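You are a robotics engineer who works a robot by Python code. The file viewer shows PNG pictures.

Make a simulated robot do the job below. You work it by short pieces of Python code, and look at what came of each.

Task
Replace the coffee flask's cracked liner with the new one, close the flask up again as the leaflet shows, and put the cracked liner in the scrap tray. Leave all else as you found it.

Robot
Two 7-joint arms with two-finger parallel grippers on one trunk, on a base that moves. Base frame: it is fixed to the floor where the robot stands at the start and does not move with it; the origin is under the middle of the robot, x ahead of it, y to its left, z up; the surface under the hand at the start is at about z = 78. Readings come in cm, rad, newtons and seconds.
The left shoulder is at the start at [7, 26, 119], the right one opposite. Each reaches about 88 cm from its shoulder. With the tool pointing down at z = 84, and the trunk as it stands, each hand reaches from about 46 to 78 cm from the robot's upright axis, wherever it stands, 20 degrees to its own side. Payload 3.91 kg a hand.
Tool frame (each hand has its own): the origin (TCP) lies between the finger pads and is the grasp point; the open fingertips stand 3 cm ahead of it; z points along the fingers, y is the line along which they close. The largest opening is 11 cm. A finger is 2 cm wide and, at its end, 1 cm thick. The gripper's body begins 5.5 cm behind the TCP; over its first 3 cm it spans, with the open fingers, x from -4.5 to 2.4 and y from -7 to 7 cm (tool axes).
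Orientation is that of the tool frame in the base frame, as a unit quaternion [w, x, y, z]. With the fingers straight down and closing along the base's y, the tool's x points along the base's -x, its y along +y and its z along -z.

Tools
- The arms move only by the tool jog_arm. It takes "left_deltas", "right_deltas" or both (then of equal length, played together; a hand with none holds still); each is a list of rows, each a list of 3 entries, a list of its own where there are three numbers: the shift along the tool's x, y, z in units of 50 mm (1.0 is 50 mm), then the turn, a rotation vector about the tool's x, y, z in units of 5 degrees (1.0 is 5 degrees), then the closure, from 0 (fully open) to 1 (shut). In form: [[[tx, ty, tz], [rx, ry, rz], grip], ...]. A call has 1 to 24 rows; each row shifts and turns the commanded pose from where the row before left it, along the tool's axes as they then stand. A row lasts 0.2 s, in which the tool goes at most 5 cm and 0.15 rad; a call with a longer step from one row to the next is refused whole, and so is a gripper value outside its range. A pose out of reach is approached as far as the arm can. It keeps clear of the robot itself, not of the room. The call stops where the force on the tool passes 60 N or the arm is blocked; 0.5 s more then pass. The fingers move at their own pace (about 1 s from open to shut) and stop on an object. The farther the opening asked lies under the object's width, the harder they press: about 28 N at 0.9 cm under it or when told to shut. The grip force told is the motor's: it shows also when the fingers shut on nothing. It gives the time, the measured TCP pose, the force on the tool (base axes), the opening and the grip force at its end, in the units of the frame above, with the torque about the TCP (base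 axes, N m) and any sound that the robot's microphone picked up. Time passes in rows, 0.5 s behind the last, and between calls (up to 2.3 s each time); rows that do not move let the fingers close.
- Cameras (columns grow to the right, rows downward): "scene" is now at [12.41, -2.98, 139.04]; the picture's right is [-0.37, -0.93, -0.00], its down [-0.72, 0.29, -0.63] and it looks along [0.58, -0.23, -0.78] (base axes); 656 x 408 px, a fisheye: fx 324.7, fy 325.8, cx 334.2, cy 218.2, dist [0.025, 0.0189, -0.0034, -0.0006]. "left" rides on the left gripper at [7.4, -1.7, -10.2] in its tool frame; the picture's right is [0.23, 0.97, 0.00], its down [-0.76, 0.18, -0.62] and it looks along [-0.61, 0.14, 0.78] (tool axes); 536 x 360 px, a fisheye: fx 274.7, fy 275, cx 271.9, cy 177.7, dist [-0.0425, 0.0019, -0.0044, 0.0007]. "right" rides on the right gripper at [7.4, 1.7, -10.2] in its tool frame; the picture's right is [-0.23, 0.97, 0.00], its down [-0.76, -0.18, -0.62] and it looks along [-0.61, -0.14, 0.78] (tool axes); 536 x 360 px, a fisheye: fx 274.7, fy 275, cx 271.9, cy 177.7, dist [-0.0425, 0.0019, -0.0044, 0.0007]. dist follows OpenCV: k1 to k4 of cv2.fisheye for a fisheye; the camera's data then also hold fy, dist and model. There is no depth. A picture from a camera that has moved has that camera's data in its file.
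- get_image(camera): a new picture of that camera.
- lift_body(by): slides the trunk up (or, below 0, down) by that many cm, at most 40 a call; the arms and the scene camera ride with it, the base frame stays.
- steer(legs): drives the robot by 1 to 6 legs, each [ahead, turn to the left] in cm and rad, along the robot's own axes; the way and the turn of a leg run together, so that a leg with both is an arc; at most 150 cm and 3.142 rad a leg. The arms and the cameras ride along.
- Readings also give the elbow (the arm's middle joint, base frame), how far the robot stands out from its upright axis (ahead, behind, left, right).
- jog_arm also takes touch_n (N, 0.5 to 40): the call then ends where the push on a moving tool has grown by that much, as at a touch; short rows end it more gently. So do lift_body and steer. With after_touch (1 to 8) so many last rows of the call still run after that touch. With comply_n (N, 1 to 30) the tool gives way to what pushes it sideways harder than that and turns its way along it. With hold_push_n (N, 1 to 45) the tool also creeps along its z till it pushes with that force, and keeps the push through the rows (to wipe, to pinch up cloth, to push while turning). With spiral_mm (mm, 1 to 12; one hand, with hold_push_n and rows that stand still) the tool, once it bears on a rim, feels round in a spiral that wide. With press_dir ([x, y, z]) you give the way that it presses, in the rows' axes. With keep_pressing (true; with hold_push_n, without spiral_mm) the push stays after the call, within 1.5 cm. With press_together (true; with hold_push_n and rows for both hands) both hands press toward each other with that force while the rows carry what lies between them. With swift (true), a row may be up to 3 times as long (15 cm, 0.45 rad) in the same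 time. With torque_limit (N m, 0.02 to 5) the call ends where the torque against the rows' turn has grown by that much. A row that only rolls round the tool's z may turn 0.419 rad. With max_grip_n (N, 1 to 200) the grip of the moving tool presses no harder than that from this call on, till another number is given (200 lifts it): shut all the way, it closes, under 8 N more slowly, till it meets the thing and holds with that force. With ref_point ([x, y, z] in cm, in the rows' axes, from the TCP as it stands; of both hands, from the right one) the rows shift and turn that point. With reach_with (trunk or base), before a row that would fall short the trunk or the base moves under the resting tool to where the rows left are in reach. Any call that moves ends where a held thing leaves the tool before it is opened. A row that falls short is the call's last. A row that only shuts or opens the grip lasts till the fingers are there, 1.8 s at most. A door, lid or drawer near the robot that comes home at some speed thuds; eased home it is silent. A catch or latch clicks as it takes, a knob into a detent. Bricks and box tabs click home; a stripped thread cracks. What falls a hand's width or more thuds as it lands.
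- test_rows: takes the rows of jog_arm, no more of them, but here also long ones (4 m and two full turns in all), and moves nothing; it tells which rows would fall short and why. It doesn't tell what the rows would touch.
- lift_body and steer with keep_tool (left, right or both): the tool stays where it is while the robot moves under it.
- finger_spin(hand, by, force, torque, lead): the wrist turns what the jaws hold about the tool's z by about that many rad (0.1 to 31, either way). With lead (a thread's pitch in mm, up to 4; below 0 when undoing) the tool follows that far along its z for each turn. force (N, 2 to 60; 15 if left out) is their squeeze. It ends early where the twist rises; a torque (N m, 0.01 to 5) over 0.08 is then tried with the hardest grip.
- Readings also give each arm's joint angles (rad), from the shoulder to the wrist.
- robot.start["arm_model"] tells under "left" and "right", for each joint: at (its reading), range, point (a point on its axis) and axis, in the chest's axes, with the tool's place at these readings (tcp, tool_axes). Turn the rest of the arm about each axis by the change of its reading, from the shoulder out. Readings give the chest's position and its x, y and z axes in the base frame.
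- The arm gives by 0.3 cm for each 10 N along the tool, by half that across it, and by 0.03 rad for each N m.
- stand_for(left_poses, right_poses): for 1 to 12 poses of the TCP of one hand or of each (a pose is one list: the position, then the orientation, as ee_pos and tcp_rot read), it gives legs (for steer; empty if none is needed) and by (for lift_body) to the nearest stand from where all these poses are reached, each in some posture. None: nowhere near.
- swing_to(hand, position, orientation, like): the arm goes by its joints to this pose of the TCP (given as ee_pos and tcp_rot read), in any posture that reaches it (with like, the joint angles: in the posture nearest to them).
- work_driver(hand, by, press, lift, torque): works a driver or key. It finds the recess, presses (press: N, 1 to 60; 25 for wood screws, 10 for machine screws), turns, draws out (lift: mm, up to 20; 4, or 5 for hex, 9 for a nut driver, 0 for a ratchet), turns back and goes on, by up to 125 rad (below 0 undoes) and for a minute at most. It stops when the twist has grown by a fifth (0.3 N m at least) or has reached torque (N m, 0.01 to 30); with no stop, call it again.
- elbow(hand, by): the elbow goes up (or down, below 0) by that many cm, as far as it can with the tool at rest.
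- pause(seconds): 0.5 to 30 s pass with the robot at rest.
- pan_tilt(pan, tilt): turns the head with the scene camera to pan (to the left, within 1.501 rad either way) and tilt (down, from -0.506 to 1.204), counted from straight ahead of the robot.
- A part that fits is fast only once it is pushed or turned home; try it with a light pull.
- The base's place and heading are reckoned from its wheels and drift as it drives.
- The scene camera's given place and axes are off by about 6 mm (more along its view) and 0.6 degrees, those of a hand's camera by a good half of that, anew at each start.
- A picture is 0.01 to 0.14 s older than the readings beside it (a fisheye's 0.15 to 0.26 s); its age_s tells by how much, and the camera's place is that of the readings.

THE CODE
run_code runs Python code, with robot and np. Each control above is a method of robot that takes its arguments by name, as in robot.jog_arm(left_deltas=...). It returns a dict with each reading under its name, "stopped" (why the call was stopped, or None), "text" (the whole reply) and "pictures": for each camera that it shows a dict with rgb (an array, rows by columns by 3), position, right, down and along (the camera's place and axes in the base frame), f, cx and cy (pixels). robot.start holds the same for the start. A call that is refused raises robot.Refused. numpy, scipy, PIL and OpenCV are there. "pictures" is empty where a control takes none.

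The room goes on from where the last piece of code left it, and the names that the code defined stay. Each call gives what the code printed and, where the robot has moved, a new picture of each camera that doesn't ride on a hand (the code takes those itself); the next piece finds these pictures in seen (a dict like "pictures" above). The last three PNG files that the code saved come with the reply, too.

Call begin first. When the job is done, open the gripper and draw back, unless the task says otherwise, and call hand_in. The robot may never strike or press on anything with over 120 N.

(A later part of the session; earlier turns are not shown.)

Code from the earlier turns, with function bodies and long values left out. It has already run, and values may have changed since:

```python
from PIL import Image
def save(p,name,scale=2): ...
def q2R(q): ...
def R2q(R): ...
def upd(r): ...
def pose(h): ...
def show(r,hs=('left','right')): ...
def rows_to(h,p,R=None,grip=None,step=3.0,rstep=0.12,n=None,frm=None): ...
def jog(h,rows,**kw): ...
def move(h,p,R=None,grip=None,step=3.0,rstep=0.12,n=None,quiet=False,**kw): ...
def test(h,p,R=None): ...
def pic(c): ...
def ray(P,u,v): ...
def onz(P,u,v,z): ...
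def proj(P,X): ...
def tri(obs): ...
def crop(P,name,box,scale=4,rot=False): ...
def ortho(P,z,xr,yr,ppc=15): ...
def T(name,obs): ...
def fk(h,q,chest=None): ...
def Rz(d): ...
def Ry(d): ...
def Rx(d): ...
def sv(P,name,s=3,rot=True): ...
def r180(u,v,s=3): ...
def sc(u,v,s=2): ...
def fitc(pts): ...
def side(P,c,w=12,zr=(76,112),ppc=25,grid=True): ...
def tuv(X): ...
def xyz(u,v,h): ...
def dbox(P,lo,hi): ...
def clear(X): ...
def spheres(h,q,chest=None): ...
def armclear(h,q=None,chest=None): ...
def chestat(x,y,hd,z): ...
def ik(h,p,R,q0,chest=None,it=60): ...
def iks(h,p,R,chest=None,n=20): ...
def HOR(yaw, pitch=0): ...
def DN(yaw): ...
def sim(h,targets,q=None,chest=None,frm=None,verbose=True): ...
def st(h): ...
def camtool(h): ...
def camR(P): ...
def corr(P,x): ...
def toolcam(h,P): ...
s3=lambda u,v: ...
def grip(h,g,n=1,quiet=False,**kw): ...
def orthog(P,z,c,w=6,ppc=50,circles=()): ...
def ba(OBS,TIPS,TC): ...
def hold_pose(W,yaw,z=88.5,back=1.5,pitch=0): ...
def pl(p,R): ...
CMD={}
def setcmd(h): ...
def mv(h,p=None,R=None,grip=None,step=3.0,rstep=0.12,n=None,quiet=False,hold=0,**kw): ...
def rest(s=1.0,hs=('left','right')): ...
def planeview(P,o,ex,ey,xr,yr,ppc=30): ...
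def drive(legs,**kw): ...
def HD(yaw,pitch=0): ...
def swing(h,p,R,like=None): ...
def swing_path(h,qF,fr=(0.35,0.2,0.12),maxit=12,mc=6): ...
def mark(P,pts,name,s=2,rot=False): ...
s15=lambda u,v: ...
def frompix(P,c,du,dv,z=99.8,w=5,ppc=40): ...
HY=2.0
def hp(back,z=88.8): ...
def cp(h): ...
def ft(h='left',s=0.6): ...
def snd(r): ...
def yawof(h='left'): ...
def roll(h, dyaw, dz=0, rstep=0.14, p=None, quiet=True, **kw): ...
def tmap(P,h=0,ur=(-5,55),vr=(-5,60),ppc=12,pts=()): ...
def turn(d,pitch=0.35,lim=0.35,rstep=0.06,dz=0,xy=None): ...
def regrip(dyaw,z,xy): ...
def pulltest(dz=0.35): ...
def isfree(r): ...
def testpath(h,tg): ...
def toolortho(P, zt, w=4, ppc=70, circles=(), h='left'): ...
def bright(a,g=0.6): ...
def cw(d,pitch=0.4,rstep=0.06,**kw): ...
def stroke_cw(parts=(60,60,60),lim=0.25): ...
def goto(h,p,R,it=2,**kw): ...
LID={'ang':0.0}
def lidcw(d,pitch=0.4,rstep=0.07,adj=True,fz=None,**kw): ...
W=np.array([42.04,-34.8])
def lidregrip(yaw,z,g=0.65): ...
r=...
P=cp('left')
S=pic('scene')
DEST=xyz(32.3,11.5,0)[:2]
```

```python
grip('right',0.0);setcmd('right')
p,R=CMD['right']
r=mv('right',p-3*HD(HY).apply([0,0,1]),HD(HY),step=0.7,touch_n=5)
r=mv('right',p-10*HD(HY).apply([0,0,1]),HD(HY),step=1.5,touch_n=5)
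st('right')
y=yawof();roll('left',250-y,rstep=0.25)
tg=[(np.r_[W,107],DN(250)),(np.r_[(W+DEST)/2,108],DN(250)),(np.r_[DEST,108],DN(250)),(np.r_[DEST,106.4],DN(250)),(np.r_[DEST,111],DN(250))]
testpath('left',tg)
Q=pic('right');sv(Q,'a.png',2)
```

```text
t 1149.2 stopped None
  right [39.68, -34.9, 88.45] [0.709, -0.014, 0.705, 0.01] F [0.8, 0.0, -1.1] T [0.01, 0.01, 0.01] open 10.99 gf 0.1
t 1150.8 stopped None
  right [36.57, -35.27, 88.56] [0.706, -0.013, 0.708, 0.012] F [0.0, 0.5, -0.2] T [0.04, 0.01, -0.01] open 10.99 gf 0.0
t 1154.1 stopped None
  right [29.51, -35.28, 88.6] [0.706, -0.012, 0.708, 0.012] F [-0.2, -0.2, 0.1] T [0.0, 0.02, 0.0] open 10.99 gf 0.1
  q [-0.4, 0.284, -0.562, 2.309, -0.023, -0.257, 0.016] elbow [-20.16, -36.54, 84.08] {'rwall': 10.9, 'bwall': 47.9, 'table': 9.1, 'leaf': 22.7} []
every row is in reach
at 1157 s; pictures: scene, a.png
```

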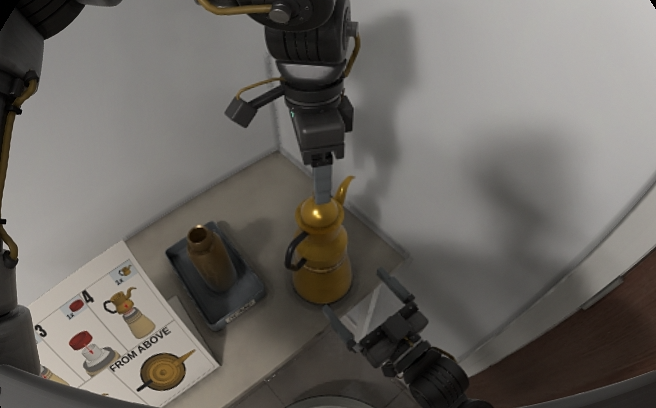

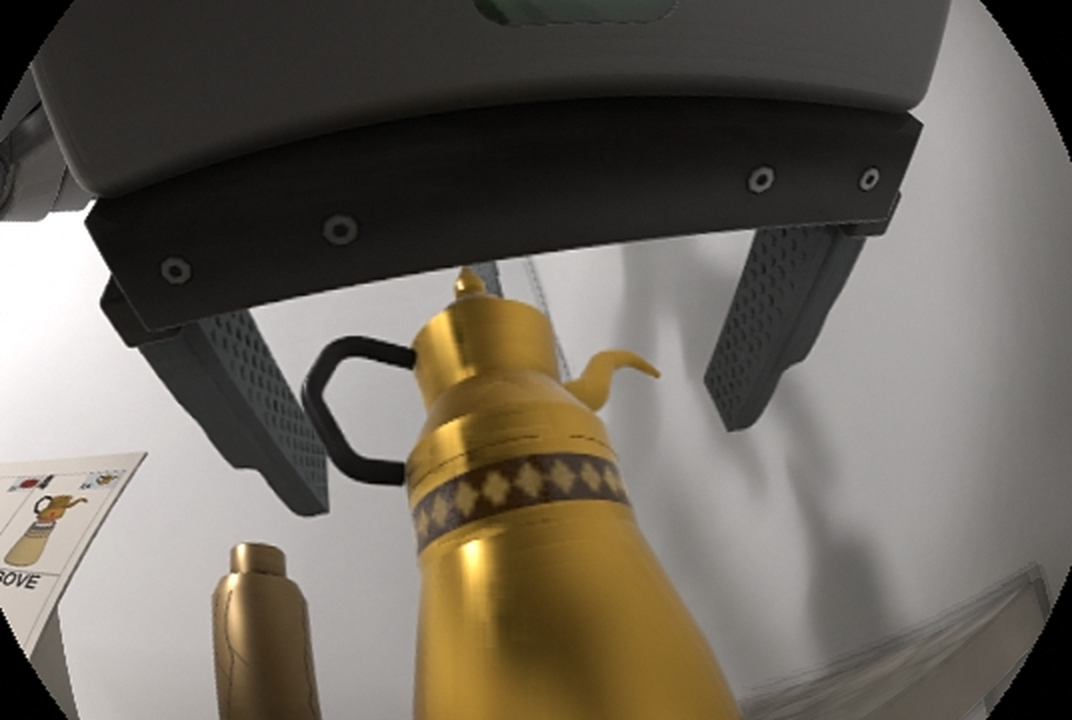

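```python
grip('left',0.65,quiet=True)
goto('left',np.r_[W,110],DN(250))
rest()
P=cp('left');sv(P,'a.png',2)
Image.fromarray(np.hstack([orthog(P,105.8,W,3,70,(0.3,)),orthog(P,99.7,W,6,35,(3.85,))])).save('b.png')
Q=cp('right');S=pic('scene')
crop(S,'c.png',(300,150,380,230),8)
```

```text
[ 42.04 -34.79 109.84]
t 1159.9 stopped None
  left [42.03, -34.79, 109.85] [0.0, 0.817, 0.576, -0.002] F [0.4, -0.4, 0.1] T [-0.01, -0.01, 0.0] open 3.88 gf 0.0
  right [29.62, -35.36, 88.46] [0.706, -0.014, 0.708, 0.013] F [-1.1, -0.5, 0.1] T [0.01, -0.01, 0.01] open 10.99 gf 0.0
at 1160 s; pictures: scene, a.png, b.png, c.png
```

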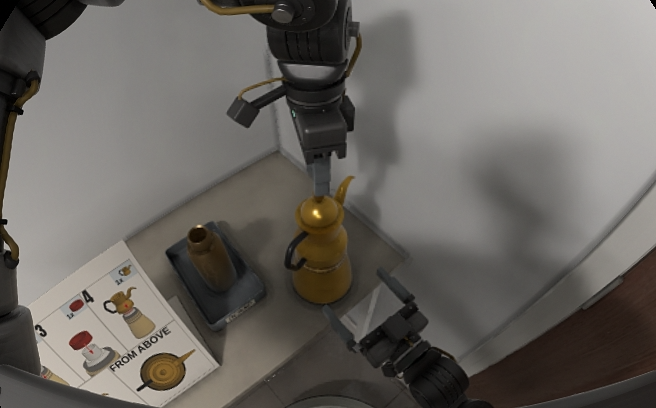

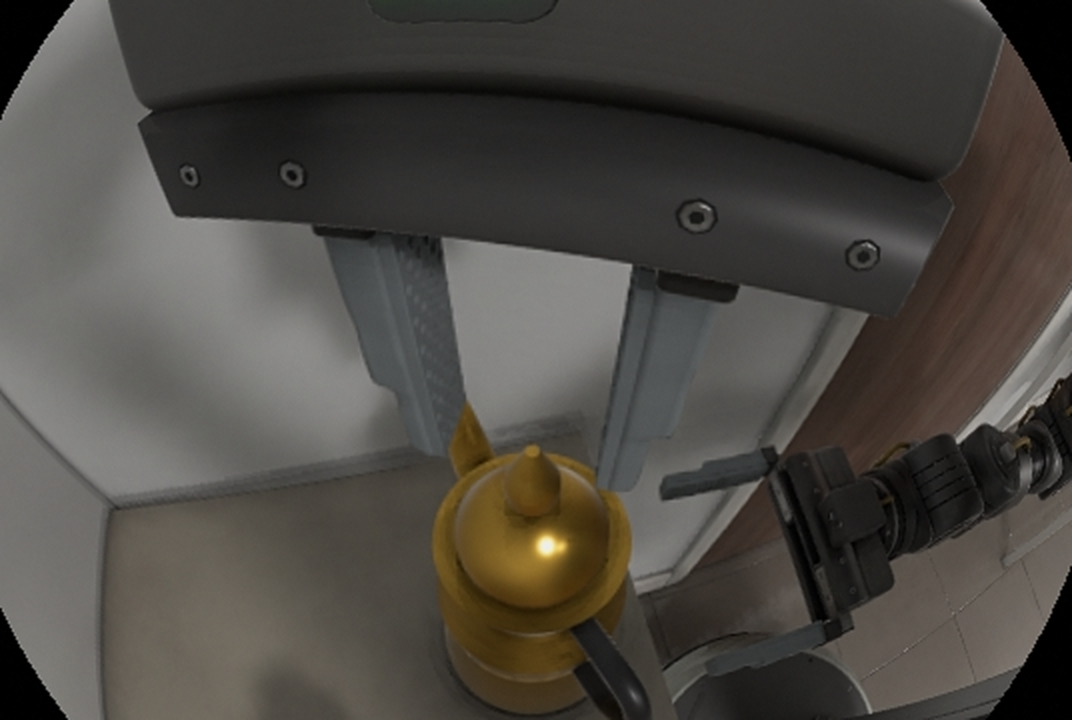

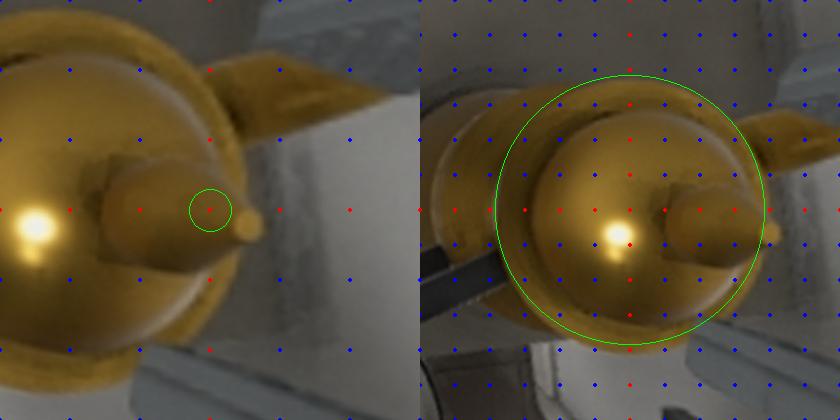

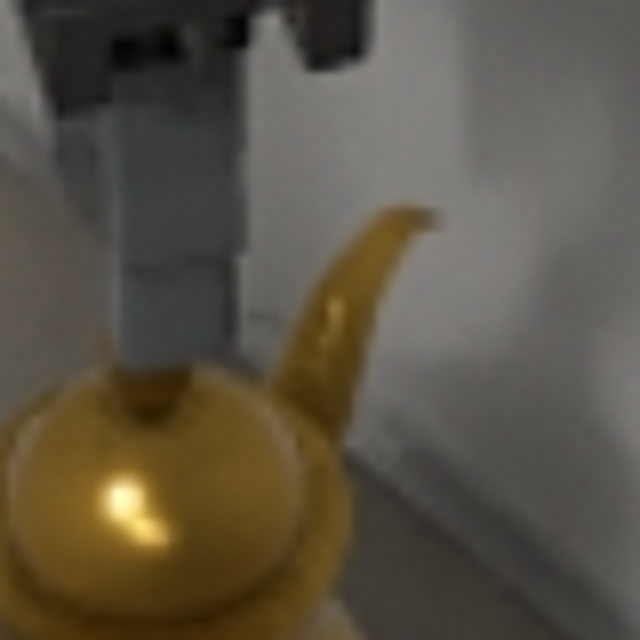

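```python
X,e=tri([(S,355,177.3),(Q,205.5,172.5)]);print('spout tip',X,e,np.linalg.norm(X[:2]-[41.82,-35.12]),np.degrees(np.arctan2(X[1]+35.12,X[0]-41.82))%360,tuv(X))
K=np.array([41.82,-35.15])
goto('left',np.r_[K,106.5],DN(250),step=0.7)
P=cp('left')
Image.fromarray(toolortho(P,0.5,3,80,(0.3,0.8))).save('b.png')
sv(P,'a.png',2)
```

```text
spout tip [ 45.68 -44.74  98.63] [0.41, 0.41] 10.366212389133008 291.85717270006774 [[11.6   6.4  20.63]]
[ 41.83 -35.36 106.4 ]
at 1162 s; pictures: scene, b.png, a.png
```

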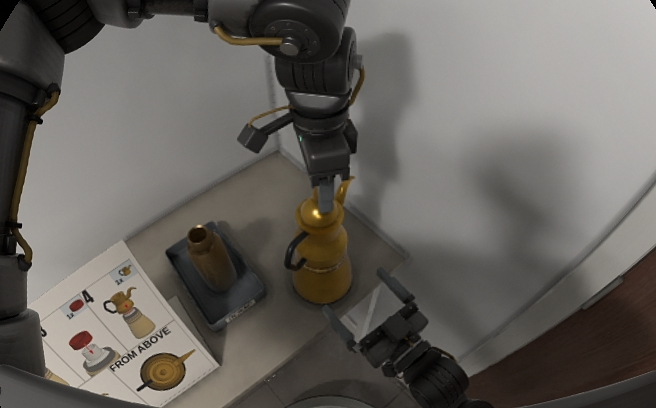

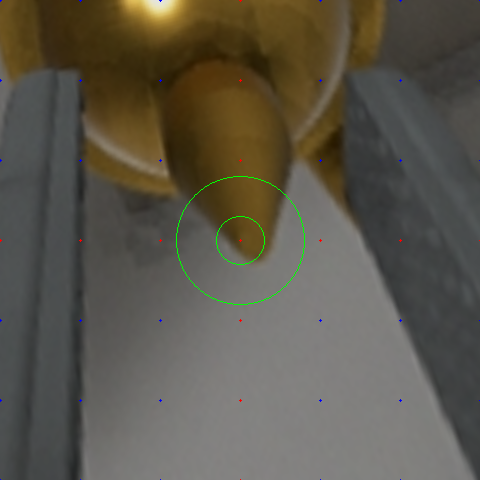

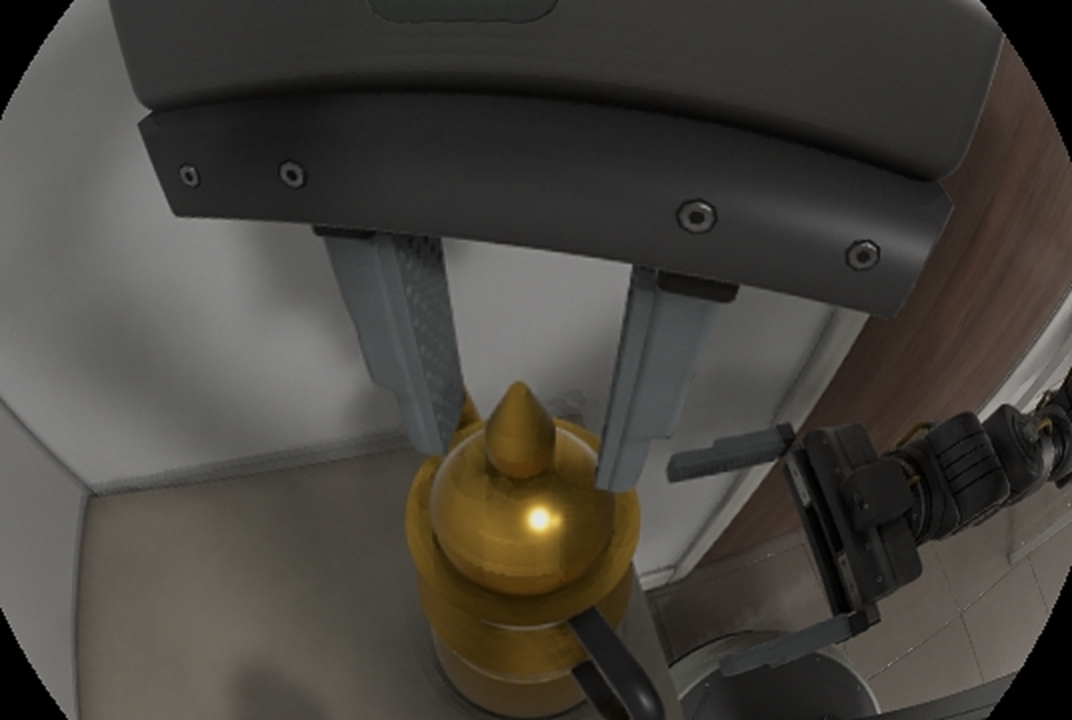

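```python
p,R=CMD['left']
mv('left',p+R.apply([0,0.12,0])+[0,0,0.05],quiet=True)
grip('left',1.0,max_grip_n=8,quiet=True)
grip('left',1.0,max_grip_n=200,n=3,quiet=True)
ft()
for i in range(3):
    mv('left',CMD['left'][0]+[0,0,0.45],step=0.15,quiet=True);ft()
P=cp('left');sv(P,'a.png',2)
Q=pic('right');sv(Q,'b.png',2)
```

```text
p [ 41.95 -35.33 106.39] yaw 250.5 F [-1.7, 1.2, 0.2] T [-0.02, -0.06, -0.03] op 1.66 | R F [0.4, -0.4, 0.3] T [0.0, 0.01, 0.03] []
p [ 42.04 -35.31 106.55] yaw 250.2 F [-0.4, -0.5, -8.5] T [-0.04, 0.01, 0.03] op 1.66 | R F [0.0, 0.3, 0.3] T [-0.01, 0.01, -0.01] []
p [ 41.92 -35.3  107.27] yaw 250.2 F [0.6, -0.5, -9.8] T [-0.03, 0.0, 0.03] op 1.66 | R F [1.0, 0.0, 0.3] T [-0.02, 0.03, 0.0] []
p [ 41.87 -35.29 107.68] yaw 250.2 F [-0.3, -0.4, -9.6] T [-0.06, 0.0, 0.04] op 1.66 | R F [-0.1, 0.6, 0.3] T [-0.01, 0.01, -0.04] []
at 1172 s; pictures: scene, a.png, b.png
```

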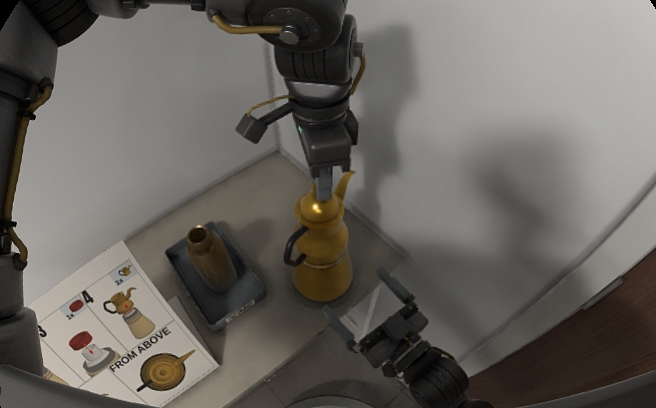

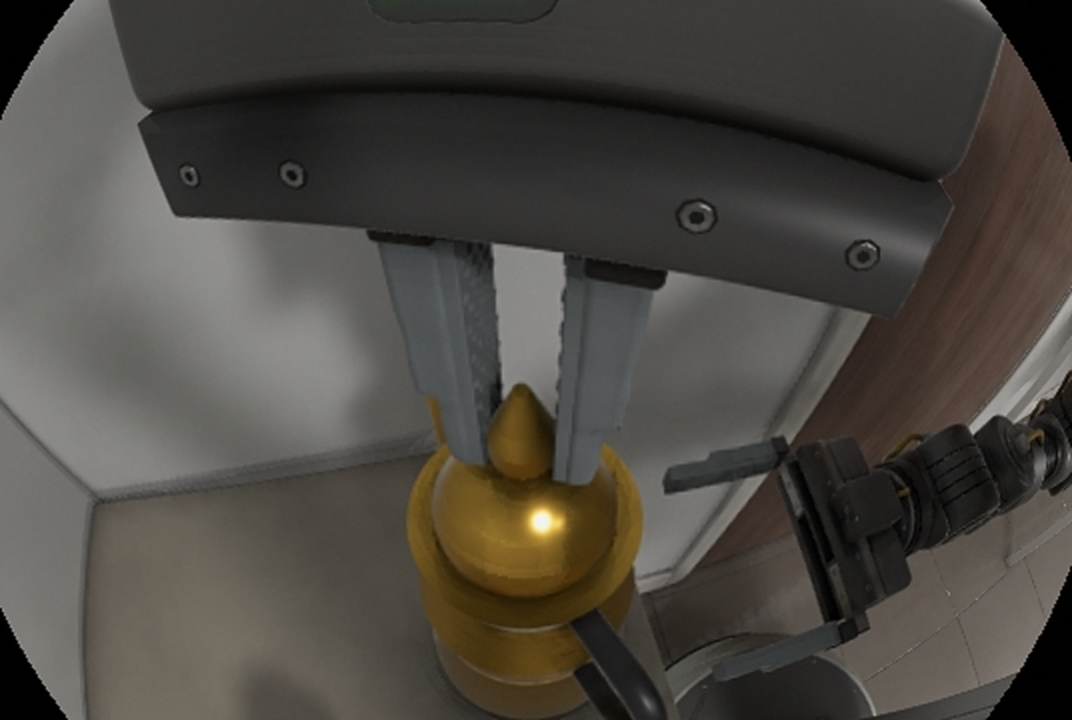

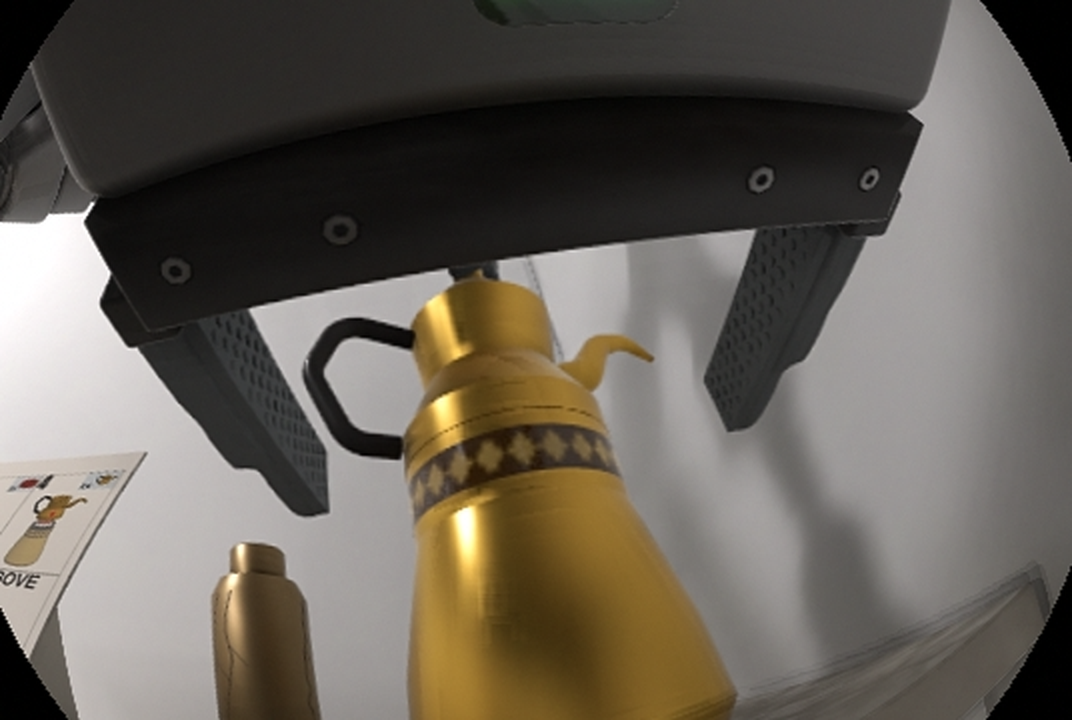

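```python
DEST=xyz(32.5,11.5,0)[:2]
p0=CMD['left'][0].copy();p1=np.r_[DEST,p0[2]]
for f in (1/3,2/3,1.0):
    r=mv('left',p0+(p1-p0)*f,DN(250-2*f),step=0.5,quiet=True)
    r2=ft()
    if r['stopped'] or r2['left_contact_force'][2]>-8 or np.hypot(*r2['left_contact_force'][:2])>2.5: print('check!',r['stopped']);break
st('left')
P=cp('left');sv(P,'a.png',2)
Q=pic('right');sv(Q,'b.png',2)
```

```text
p [ 49.87 -36.26 107.7 ] yaw 249.4 F [-0.9, -0.2, -9.0] T [-0.06, 0.02, -0.01] op 1.66 | R F [0.5, -0.2, -0.4] T [0.01, -0.01, -0.01] []
p [ 57.94 -36.66 107.79] yaw 248.9 F [0.4, -0.4, -9.6] T [-0.05, 0.03, -0.02] op 1.66 | R F [-0.7, -0.4, -0.1] T [-0.02, -0.01, 0.02] []
p [ 65.91 -37.56 107.74] yaw 248.0 F [1.0, -0.7, -9.9] T [-0.04, 0.04, -0.02] op 1.66 | R F [-0.6, -0.3, 0.1] T [0.0, -0.05, 0.0] []
  q [2.066, -0.063, -2.419, 0.895, -1.173, 0.92, 1.155] elbow [50.08, -16.68, 134.63] {'rwall': 5.4, 'bwall': 8.3, 'table': 26.9, 'leaf': 18.0} []
at 1186 s; pictures: scene, a.png, b.png
```

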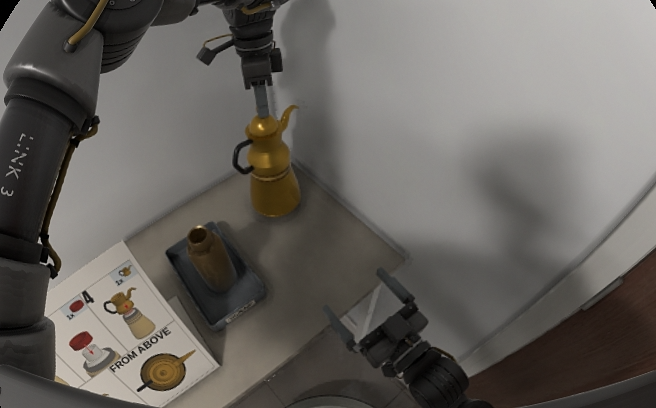

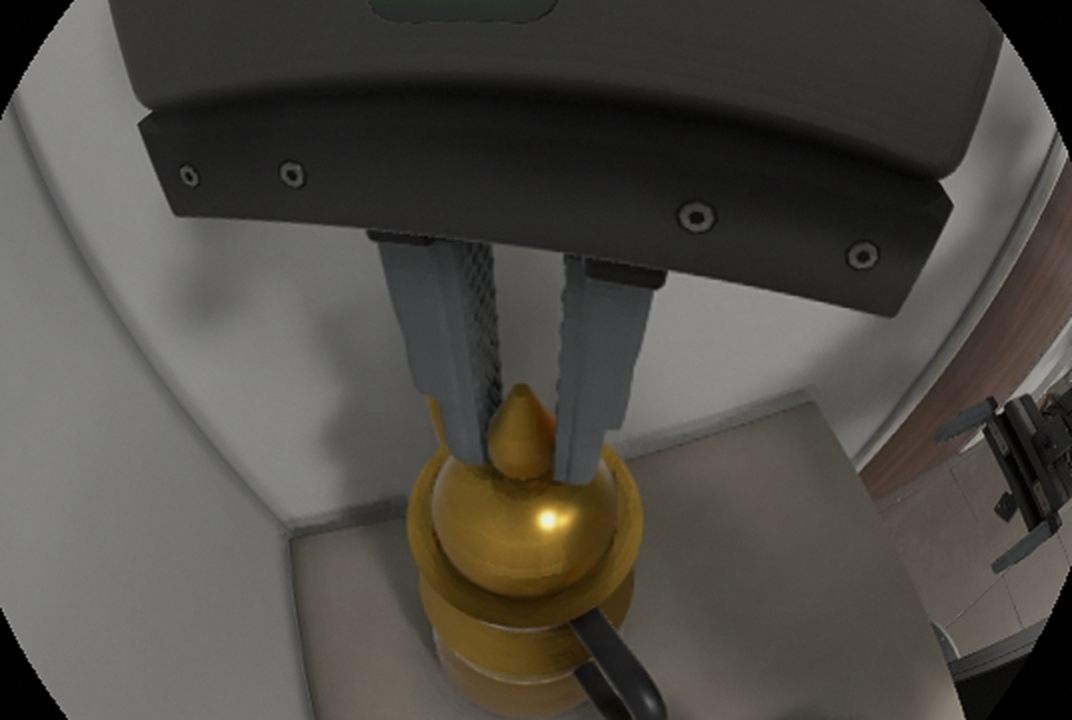

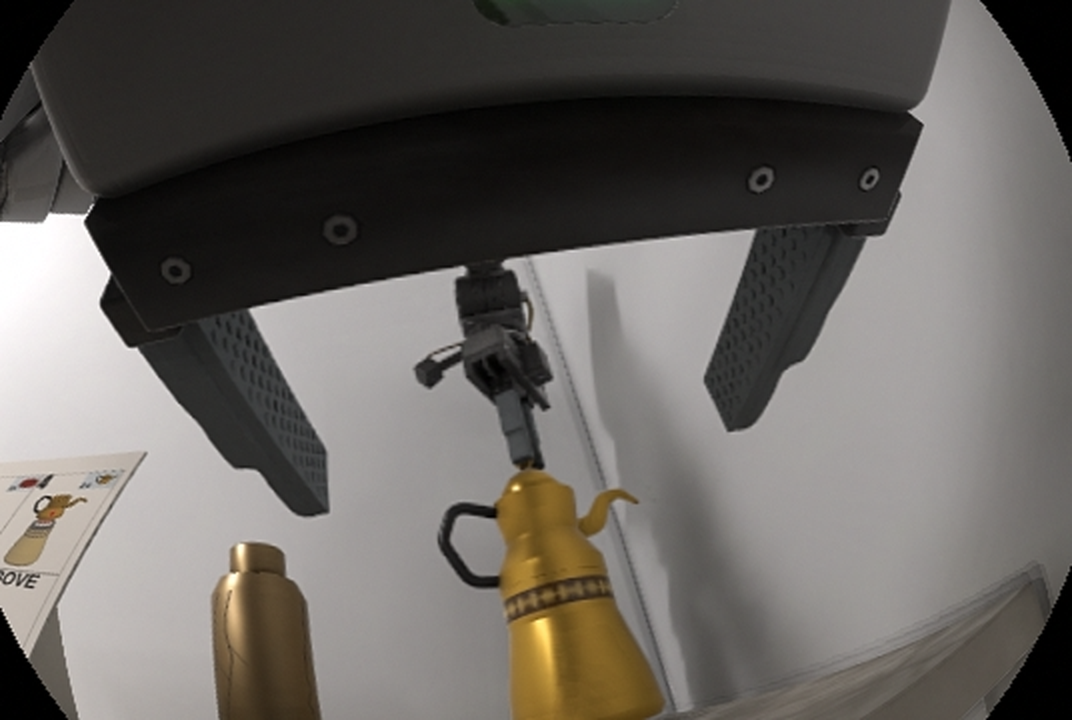

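```python
mv('left',CMD['left'][0]-[0,0,0.7],step=0.15,quiet=True);r=ft()
for i in range(10):
    if r['left_contact_force'][2]>-1.5: break
    mv('left',CMD['left'][0]-[0,0,0.13],quiet=True);r=ft()
assert r['left_contact_force'][2]>-1.5
grip('left',0.6)
p=CMD['left'][0]
mv('left',p+[0,0,3],step=0.7)
mv('left',p+[-3,1,6],step=1.5)
st('left')
P=cp('left');sv(P,'a.png',2)
S0=robot.start['pictures']['scene'];sv(S0,'b.png',2,rot=False)
```

```text
p [ 66.14 -37.6  107.2 ] yaw 248.0 F [0.4, 0.2, -9.8] T [-0.06, 0.0, -0.01] op 1.66 | R F [0.3, -0.3, -0.3] T [-0.01, 0.03, 0.01] []
p [ 66.04 -37.49 107.04] yaw 248.0 F [0.1, 0.2, -10.0] T [-0.05, 0.02, -0.01] op 1.66 | R F [-0.8, 0.5, 0.1] T [0.0, -0.01, 0.0] []
p [ 66.18 -37.5  106.84] yaw 248.1 F [1.0, -0.4, -9.5] T [-0.04, 0.05, 0.02] op 1.66 | R F [0.2, 0.3, 0.1] T [-0.02, 0.02, -0.02] []
p [ 66.05 -37.56 106.87] yaw 248.1 F [-0.4, -0.3, -9.4] T [-0.04, 0.03, 0.02] op 1.66 | R F [-0.2, 0.6, 0.1] T [0.0, -0.03, -0.03] []
p [ 66.1  -37.59 106.61] yaw 248.1 F [-0.2, 0.7, -9.7] T [-0.04, -0.03, -0.01] op 1.66 | R F [-0.1, 0.0, 0.0] T [-0.04, -0.02, -0.01] []
p [ 66.1  -37.68 106.55] yaw 248.1 F [0.4, -0.7, -9.6] T [-0.03, 0.04, 0.03] op 1.66 | R F [-0.2, 0.5, 0.3] T [-0.02, 0.03, -0.01] []
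p [ 66.08 -37.65 106.51] yaw 248.1 F [-1.0, 0.9, -6.9] T [-0.04, 0.02, 0.0] op 1.66 | R F [0.5, 0.3, 0.2] T [0.0, 0.01, 0.01] []
p [ 66.06 -37.63 106.5 ] yaw 248.1 F [0.2, -0.5, -2.8] T [-0.04, 0.0, 0.02] op 1.66 | R F [-0.6, -0.6, 0.6] T [0.0, 0.01, 0.0] []
p [ 65.99 -37.59 106.47] yaw 248.1 F [1.3, -1.2, 2.4] T [-0.01, -0.03, 0.0] op 1.66 | R F [0.4, 0.8, -0.4] T [0.0, 0.01, 0.0] []
t 1199.4 stopped None
  left [66.14, -37.53, 106.55] [-0.001, 0.829, 0.56, -0.001] F [-0.3, -0.7, -0.5] T [0.02, -0.01, -0.02] open 4.36 gf 0.0
t 1200.8 stopped None
  left [66.1, -37.46, 109.14] [0.0, 0.829, 0.56, 0.0] F [-0.8, 0.1, 0.5] T [0.02, 0.01, 0.01] open 4.36 gf 0.1
t 1201.9 stopped None
  left [63.15, -36.48, 112.07] [0.0, 0.828, 0.56, 0.0] F [0.3, -0.7, -0.1] T [0.02, -0.01, 0.0] open 4.36 gf 0.2
  q [2.164, -0.021, -2.316, 1.025, -1.255, 0.887, 1.185] elbow [49.09, -14.39, 138.18] {'rwall': 6.9, 'bwall': 11.2, 'table': 31.0, 'leaf': 19.3} []
at 1202 s; pictures: scene, a.png, b.png
```

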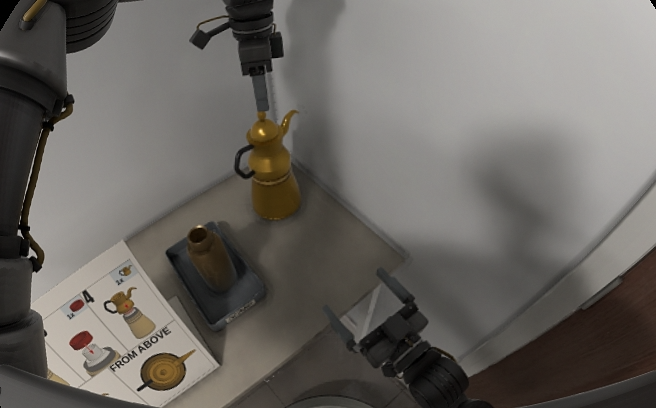

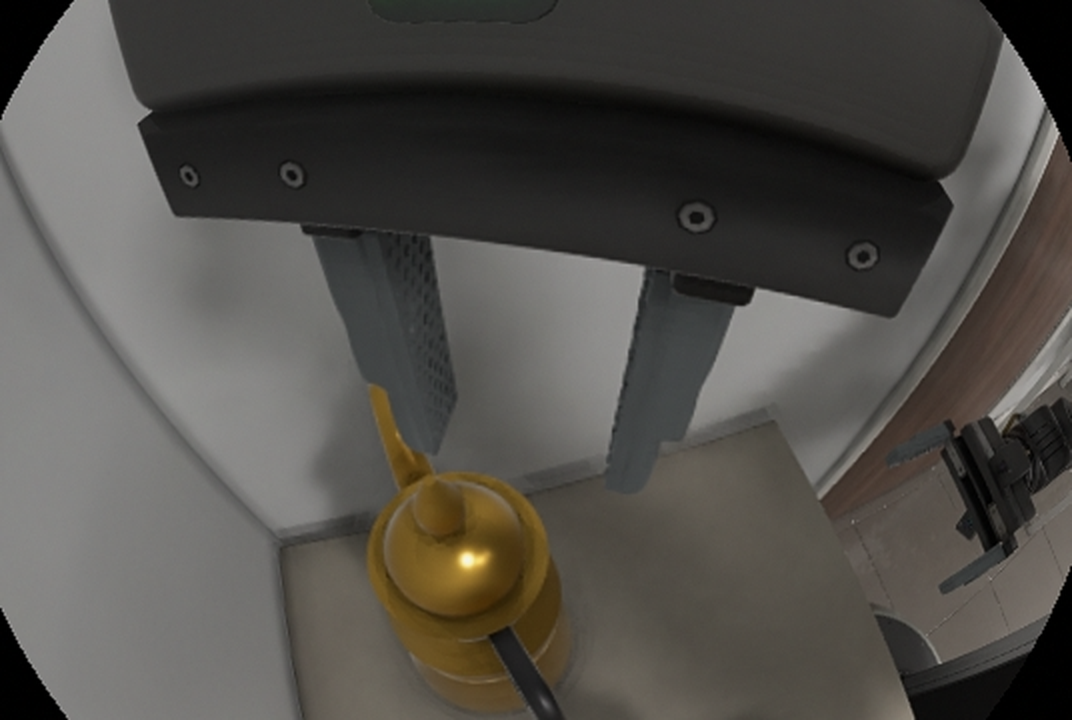

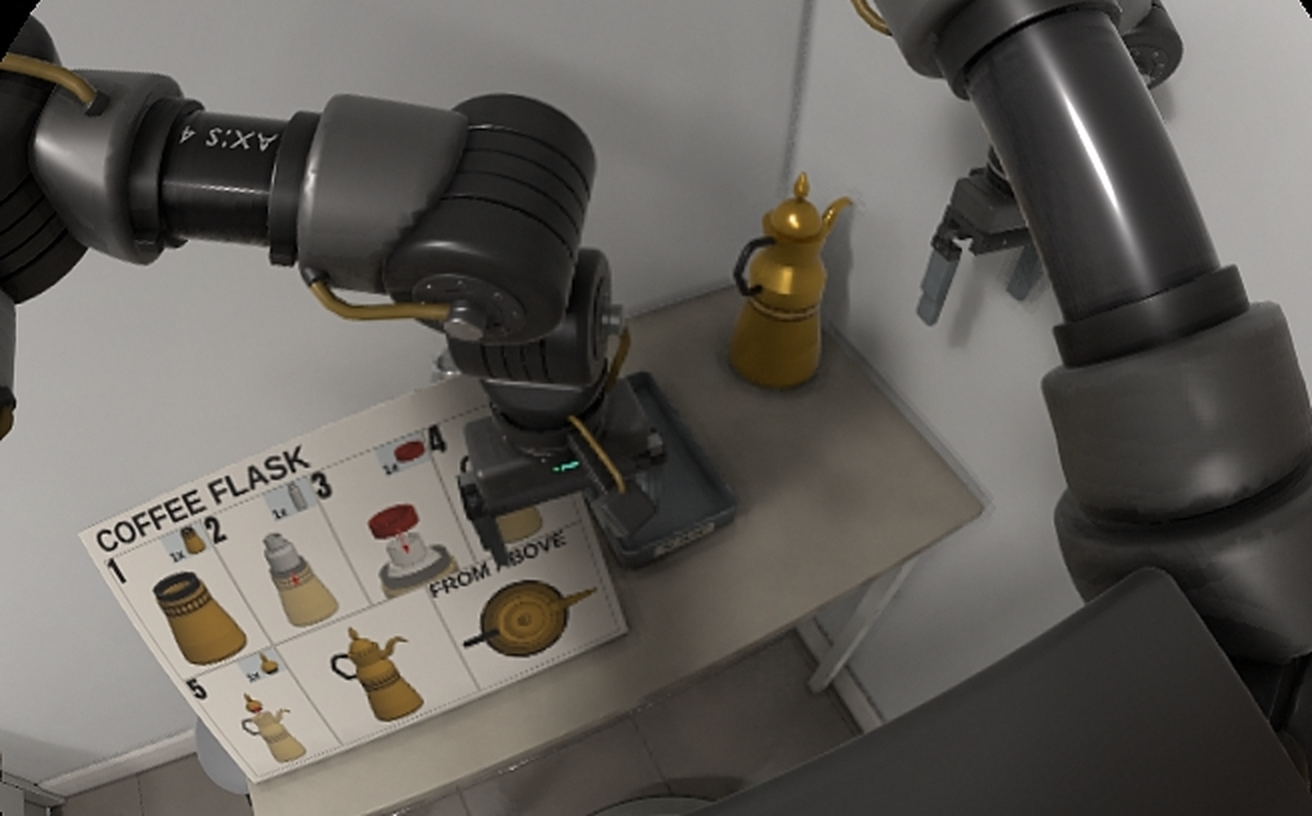

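```python
sim('left',[((52,-30,115),DN(248)),((42,-24,116),DN(248))])
mv('left',(52,-30,115),DN(248),step=2,quiet=True)
mv('left',(42,-24,116),DN(248),step=2,grip=0.0)
rest();st('left')
S=pic('scene');P=cp('left')
pts=[(33,10,5.8)]
Image.fromarray(np.hstack([tmap(S0,0.3,ppc=10,pts=pts),tmap(S,0.3,ppc=10,pts=pts)])).save('a.png')
sv(P,'b.png',2)
Q=pic('right');sv(Q,'c.png',2)
```

```text
[ 52. -30. 115.] True [ 2.29  0.23 -1.93  1.67 -1.33  0.67  1.62] {'rwall': 8.8, 'bwall': 13.8, 'table': 31.7, 'leaf': 19.3} elbow [ 51.74  -5.04 142.44]
[ 42. -24. 116.] True [ 2.34  0.33 -1.68  2.11 -1.29  0.69  2.06] {'rwall': 16.7, 'bwall': 18.0, 'table': 33.4, 'leaf': 19.5} elbow [ 51.83  -0.95 143.97]
t 1205.3 stopped None
  left [41.95, -23.93, 116.26] [0.003, 0.829, 0.559, 0.001] F [0.0, 1.2, -0.2] T [0.01, -0.02, 0.0] open 11.0 gf 0.1
t 1206.3 stopped None
  left [41.99, -23.97, 116.24] [0.001, 0.829, 0.559, 0.0] F [-0.3, -0.6, -0.3] T [0.01, 0.01, -0.02] open 11.0 gf 0.1
  right [29.61, -35.28, 88.56] [0.706, -0.013, 0.708, 0.012] F [0.8, 0.1, -0.3] T [-0.04, -0.01, 0.01] open 10.99 gf 0.0
  q [2.407, 0.323, -1.775, 2.114, -1.192, 0.707, 2.073] elbow [50.29, -0.23, 145.62] {'rwall': 21.3, 'bwall': 19.4, 'table': 33.4, 'leaf': 20.2} []
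at 1206 s; pictures: scene, a.png, b.png, c.png
```

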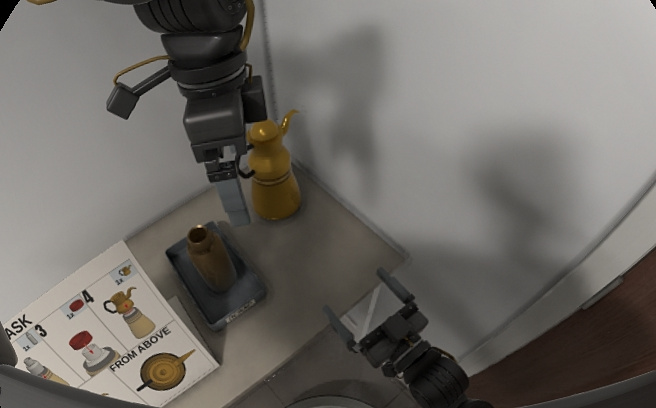

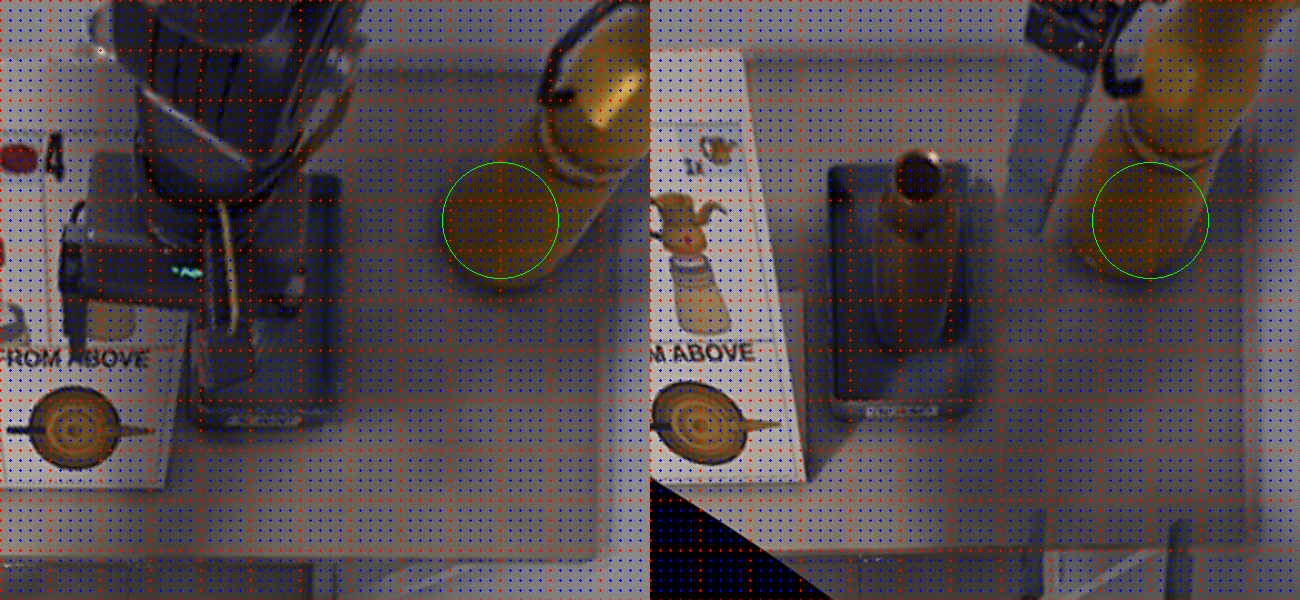

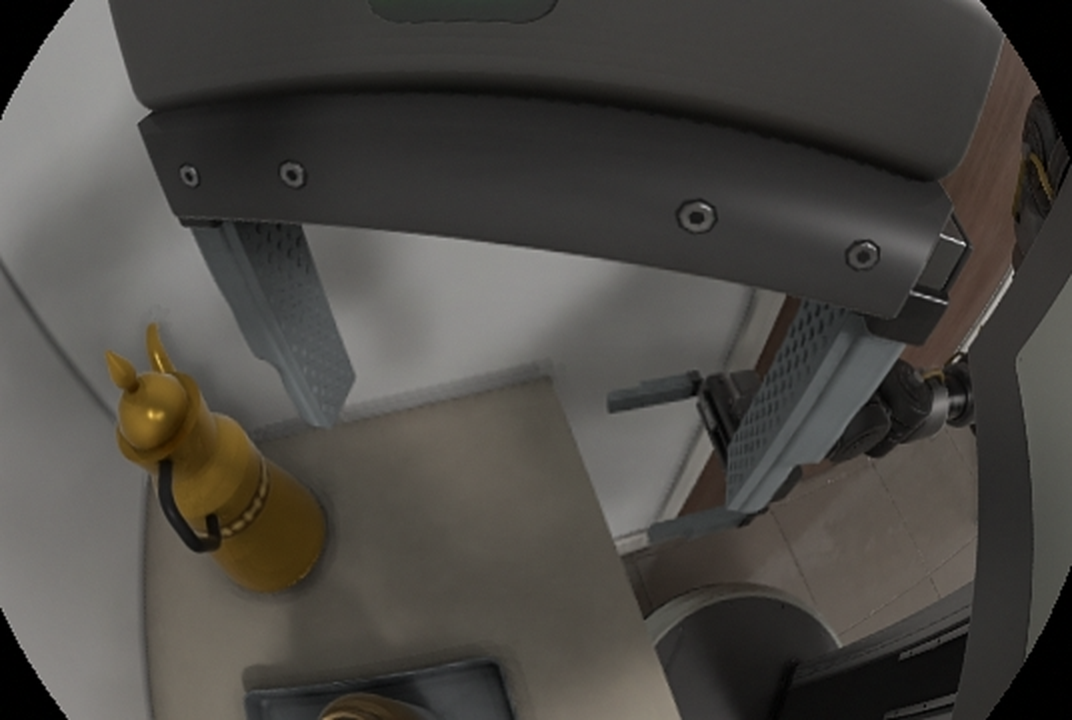

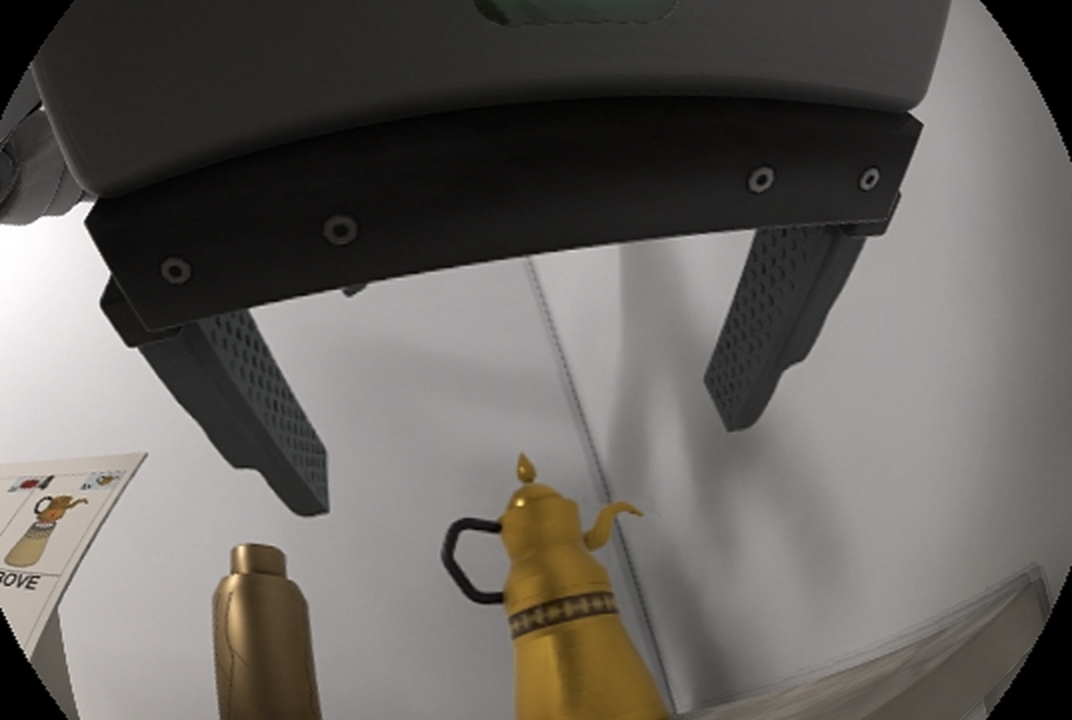

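Request:
hand_in()

```text
Handed in.
```

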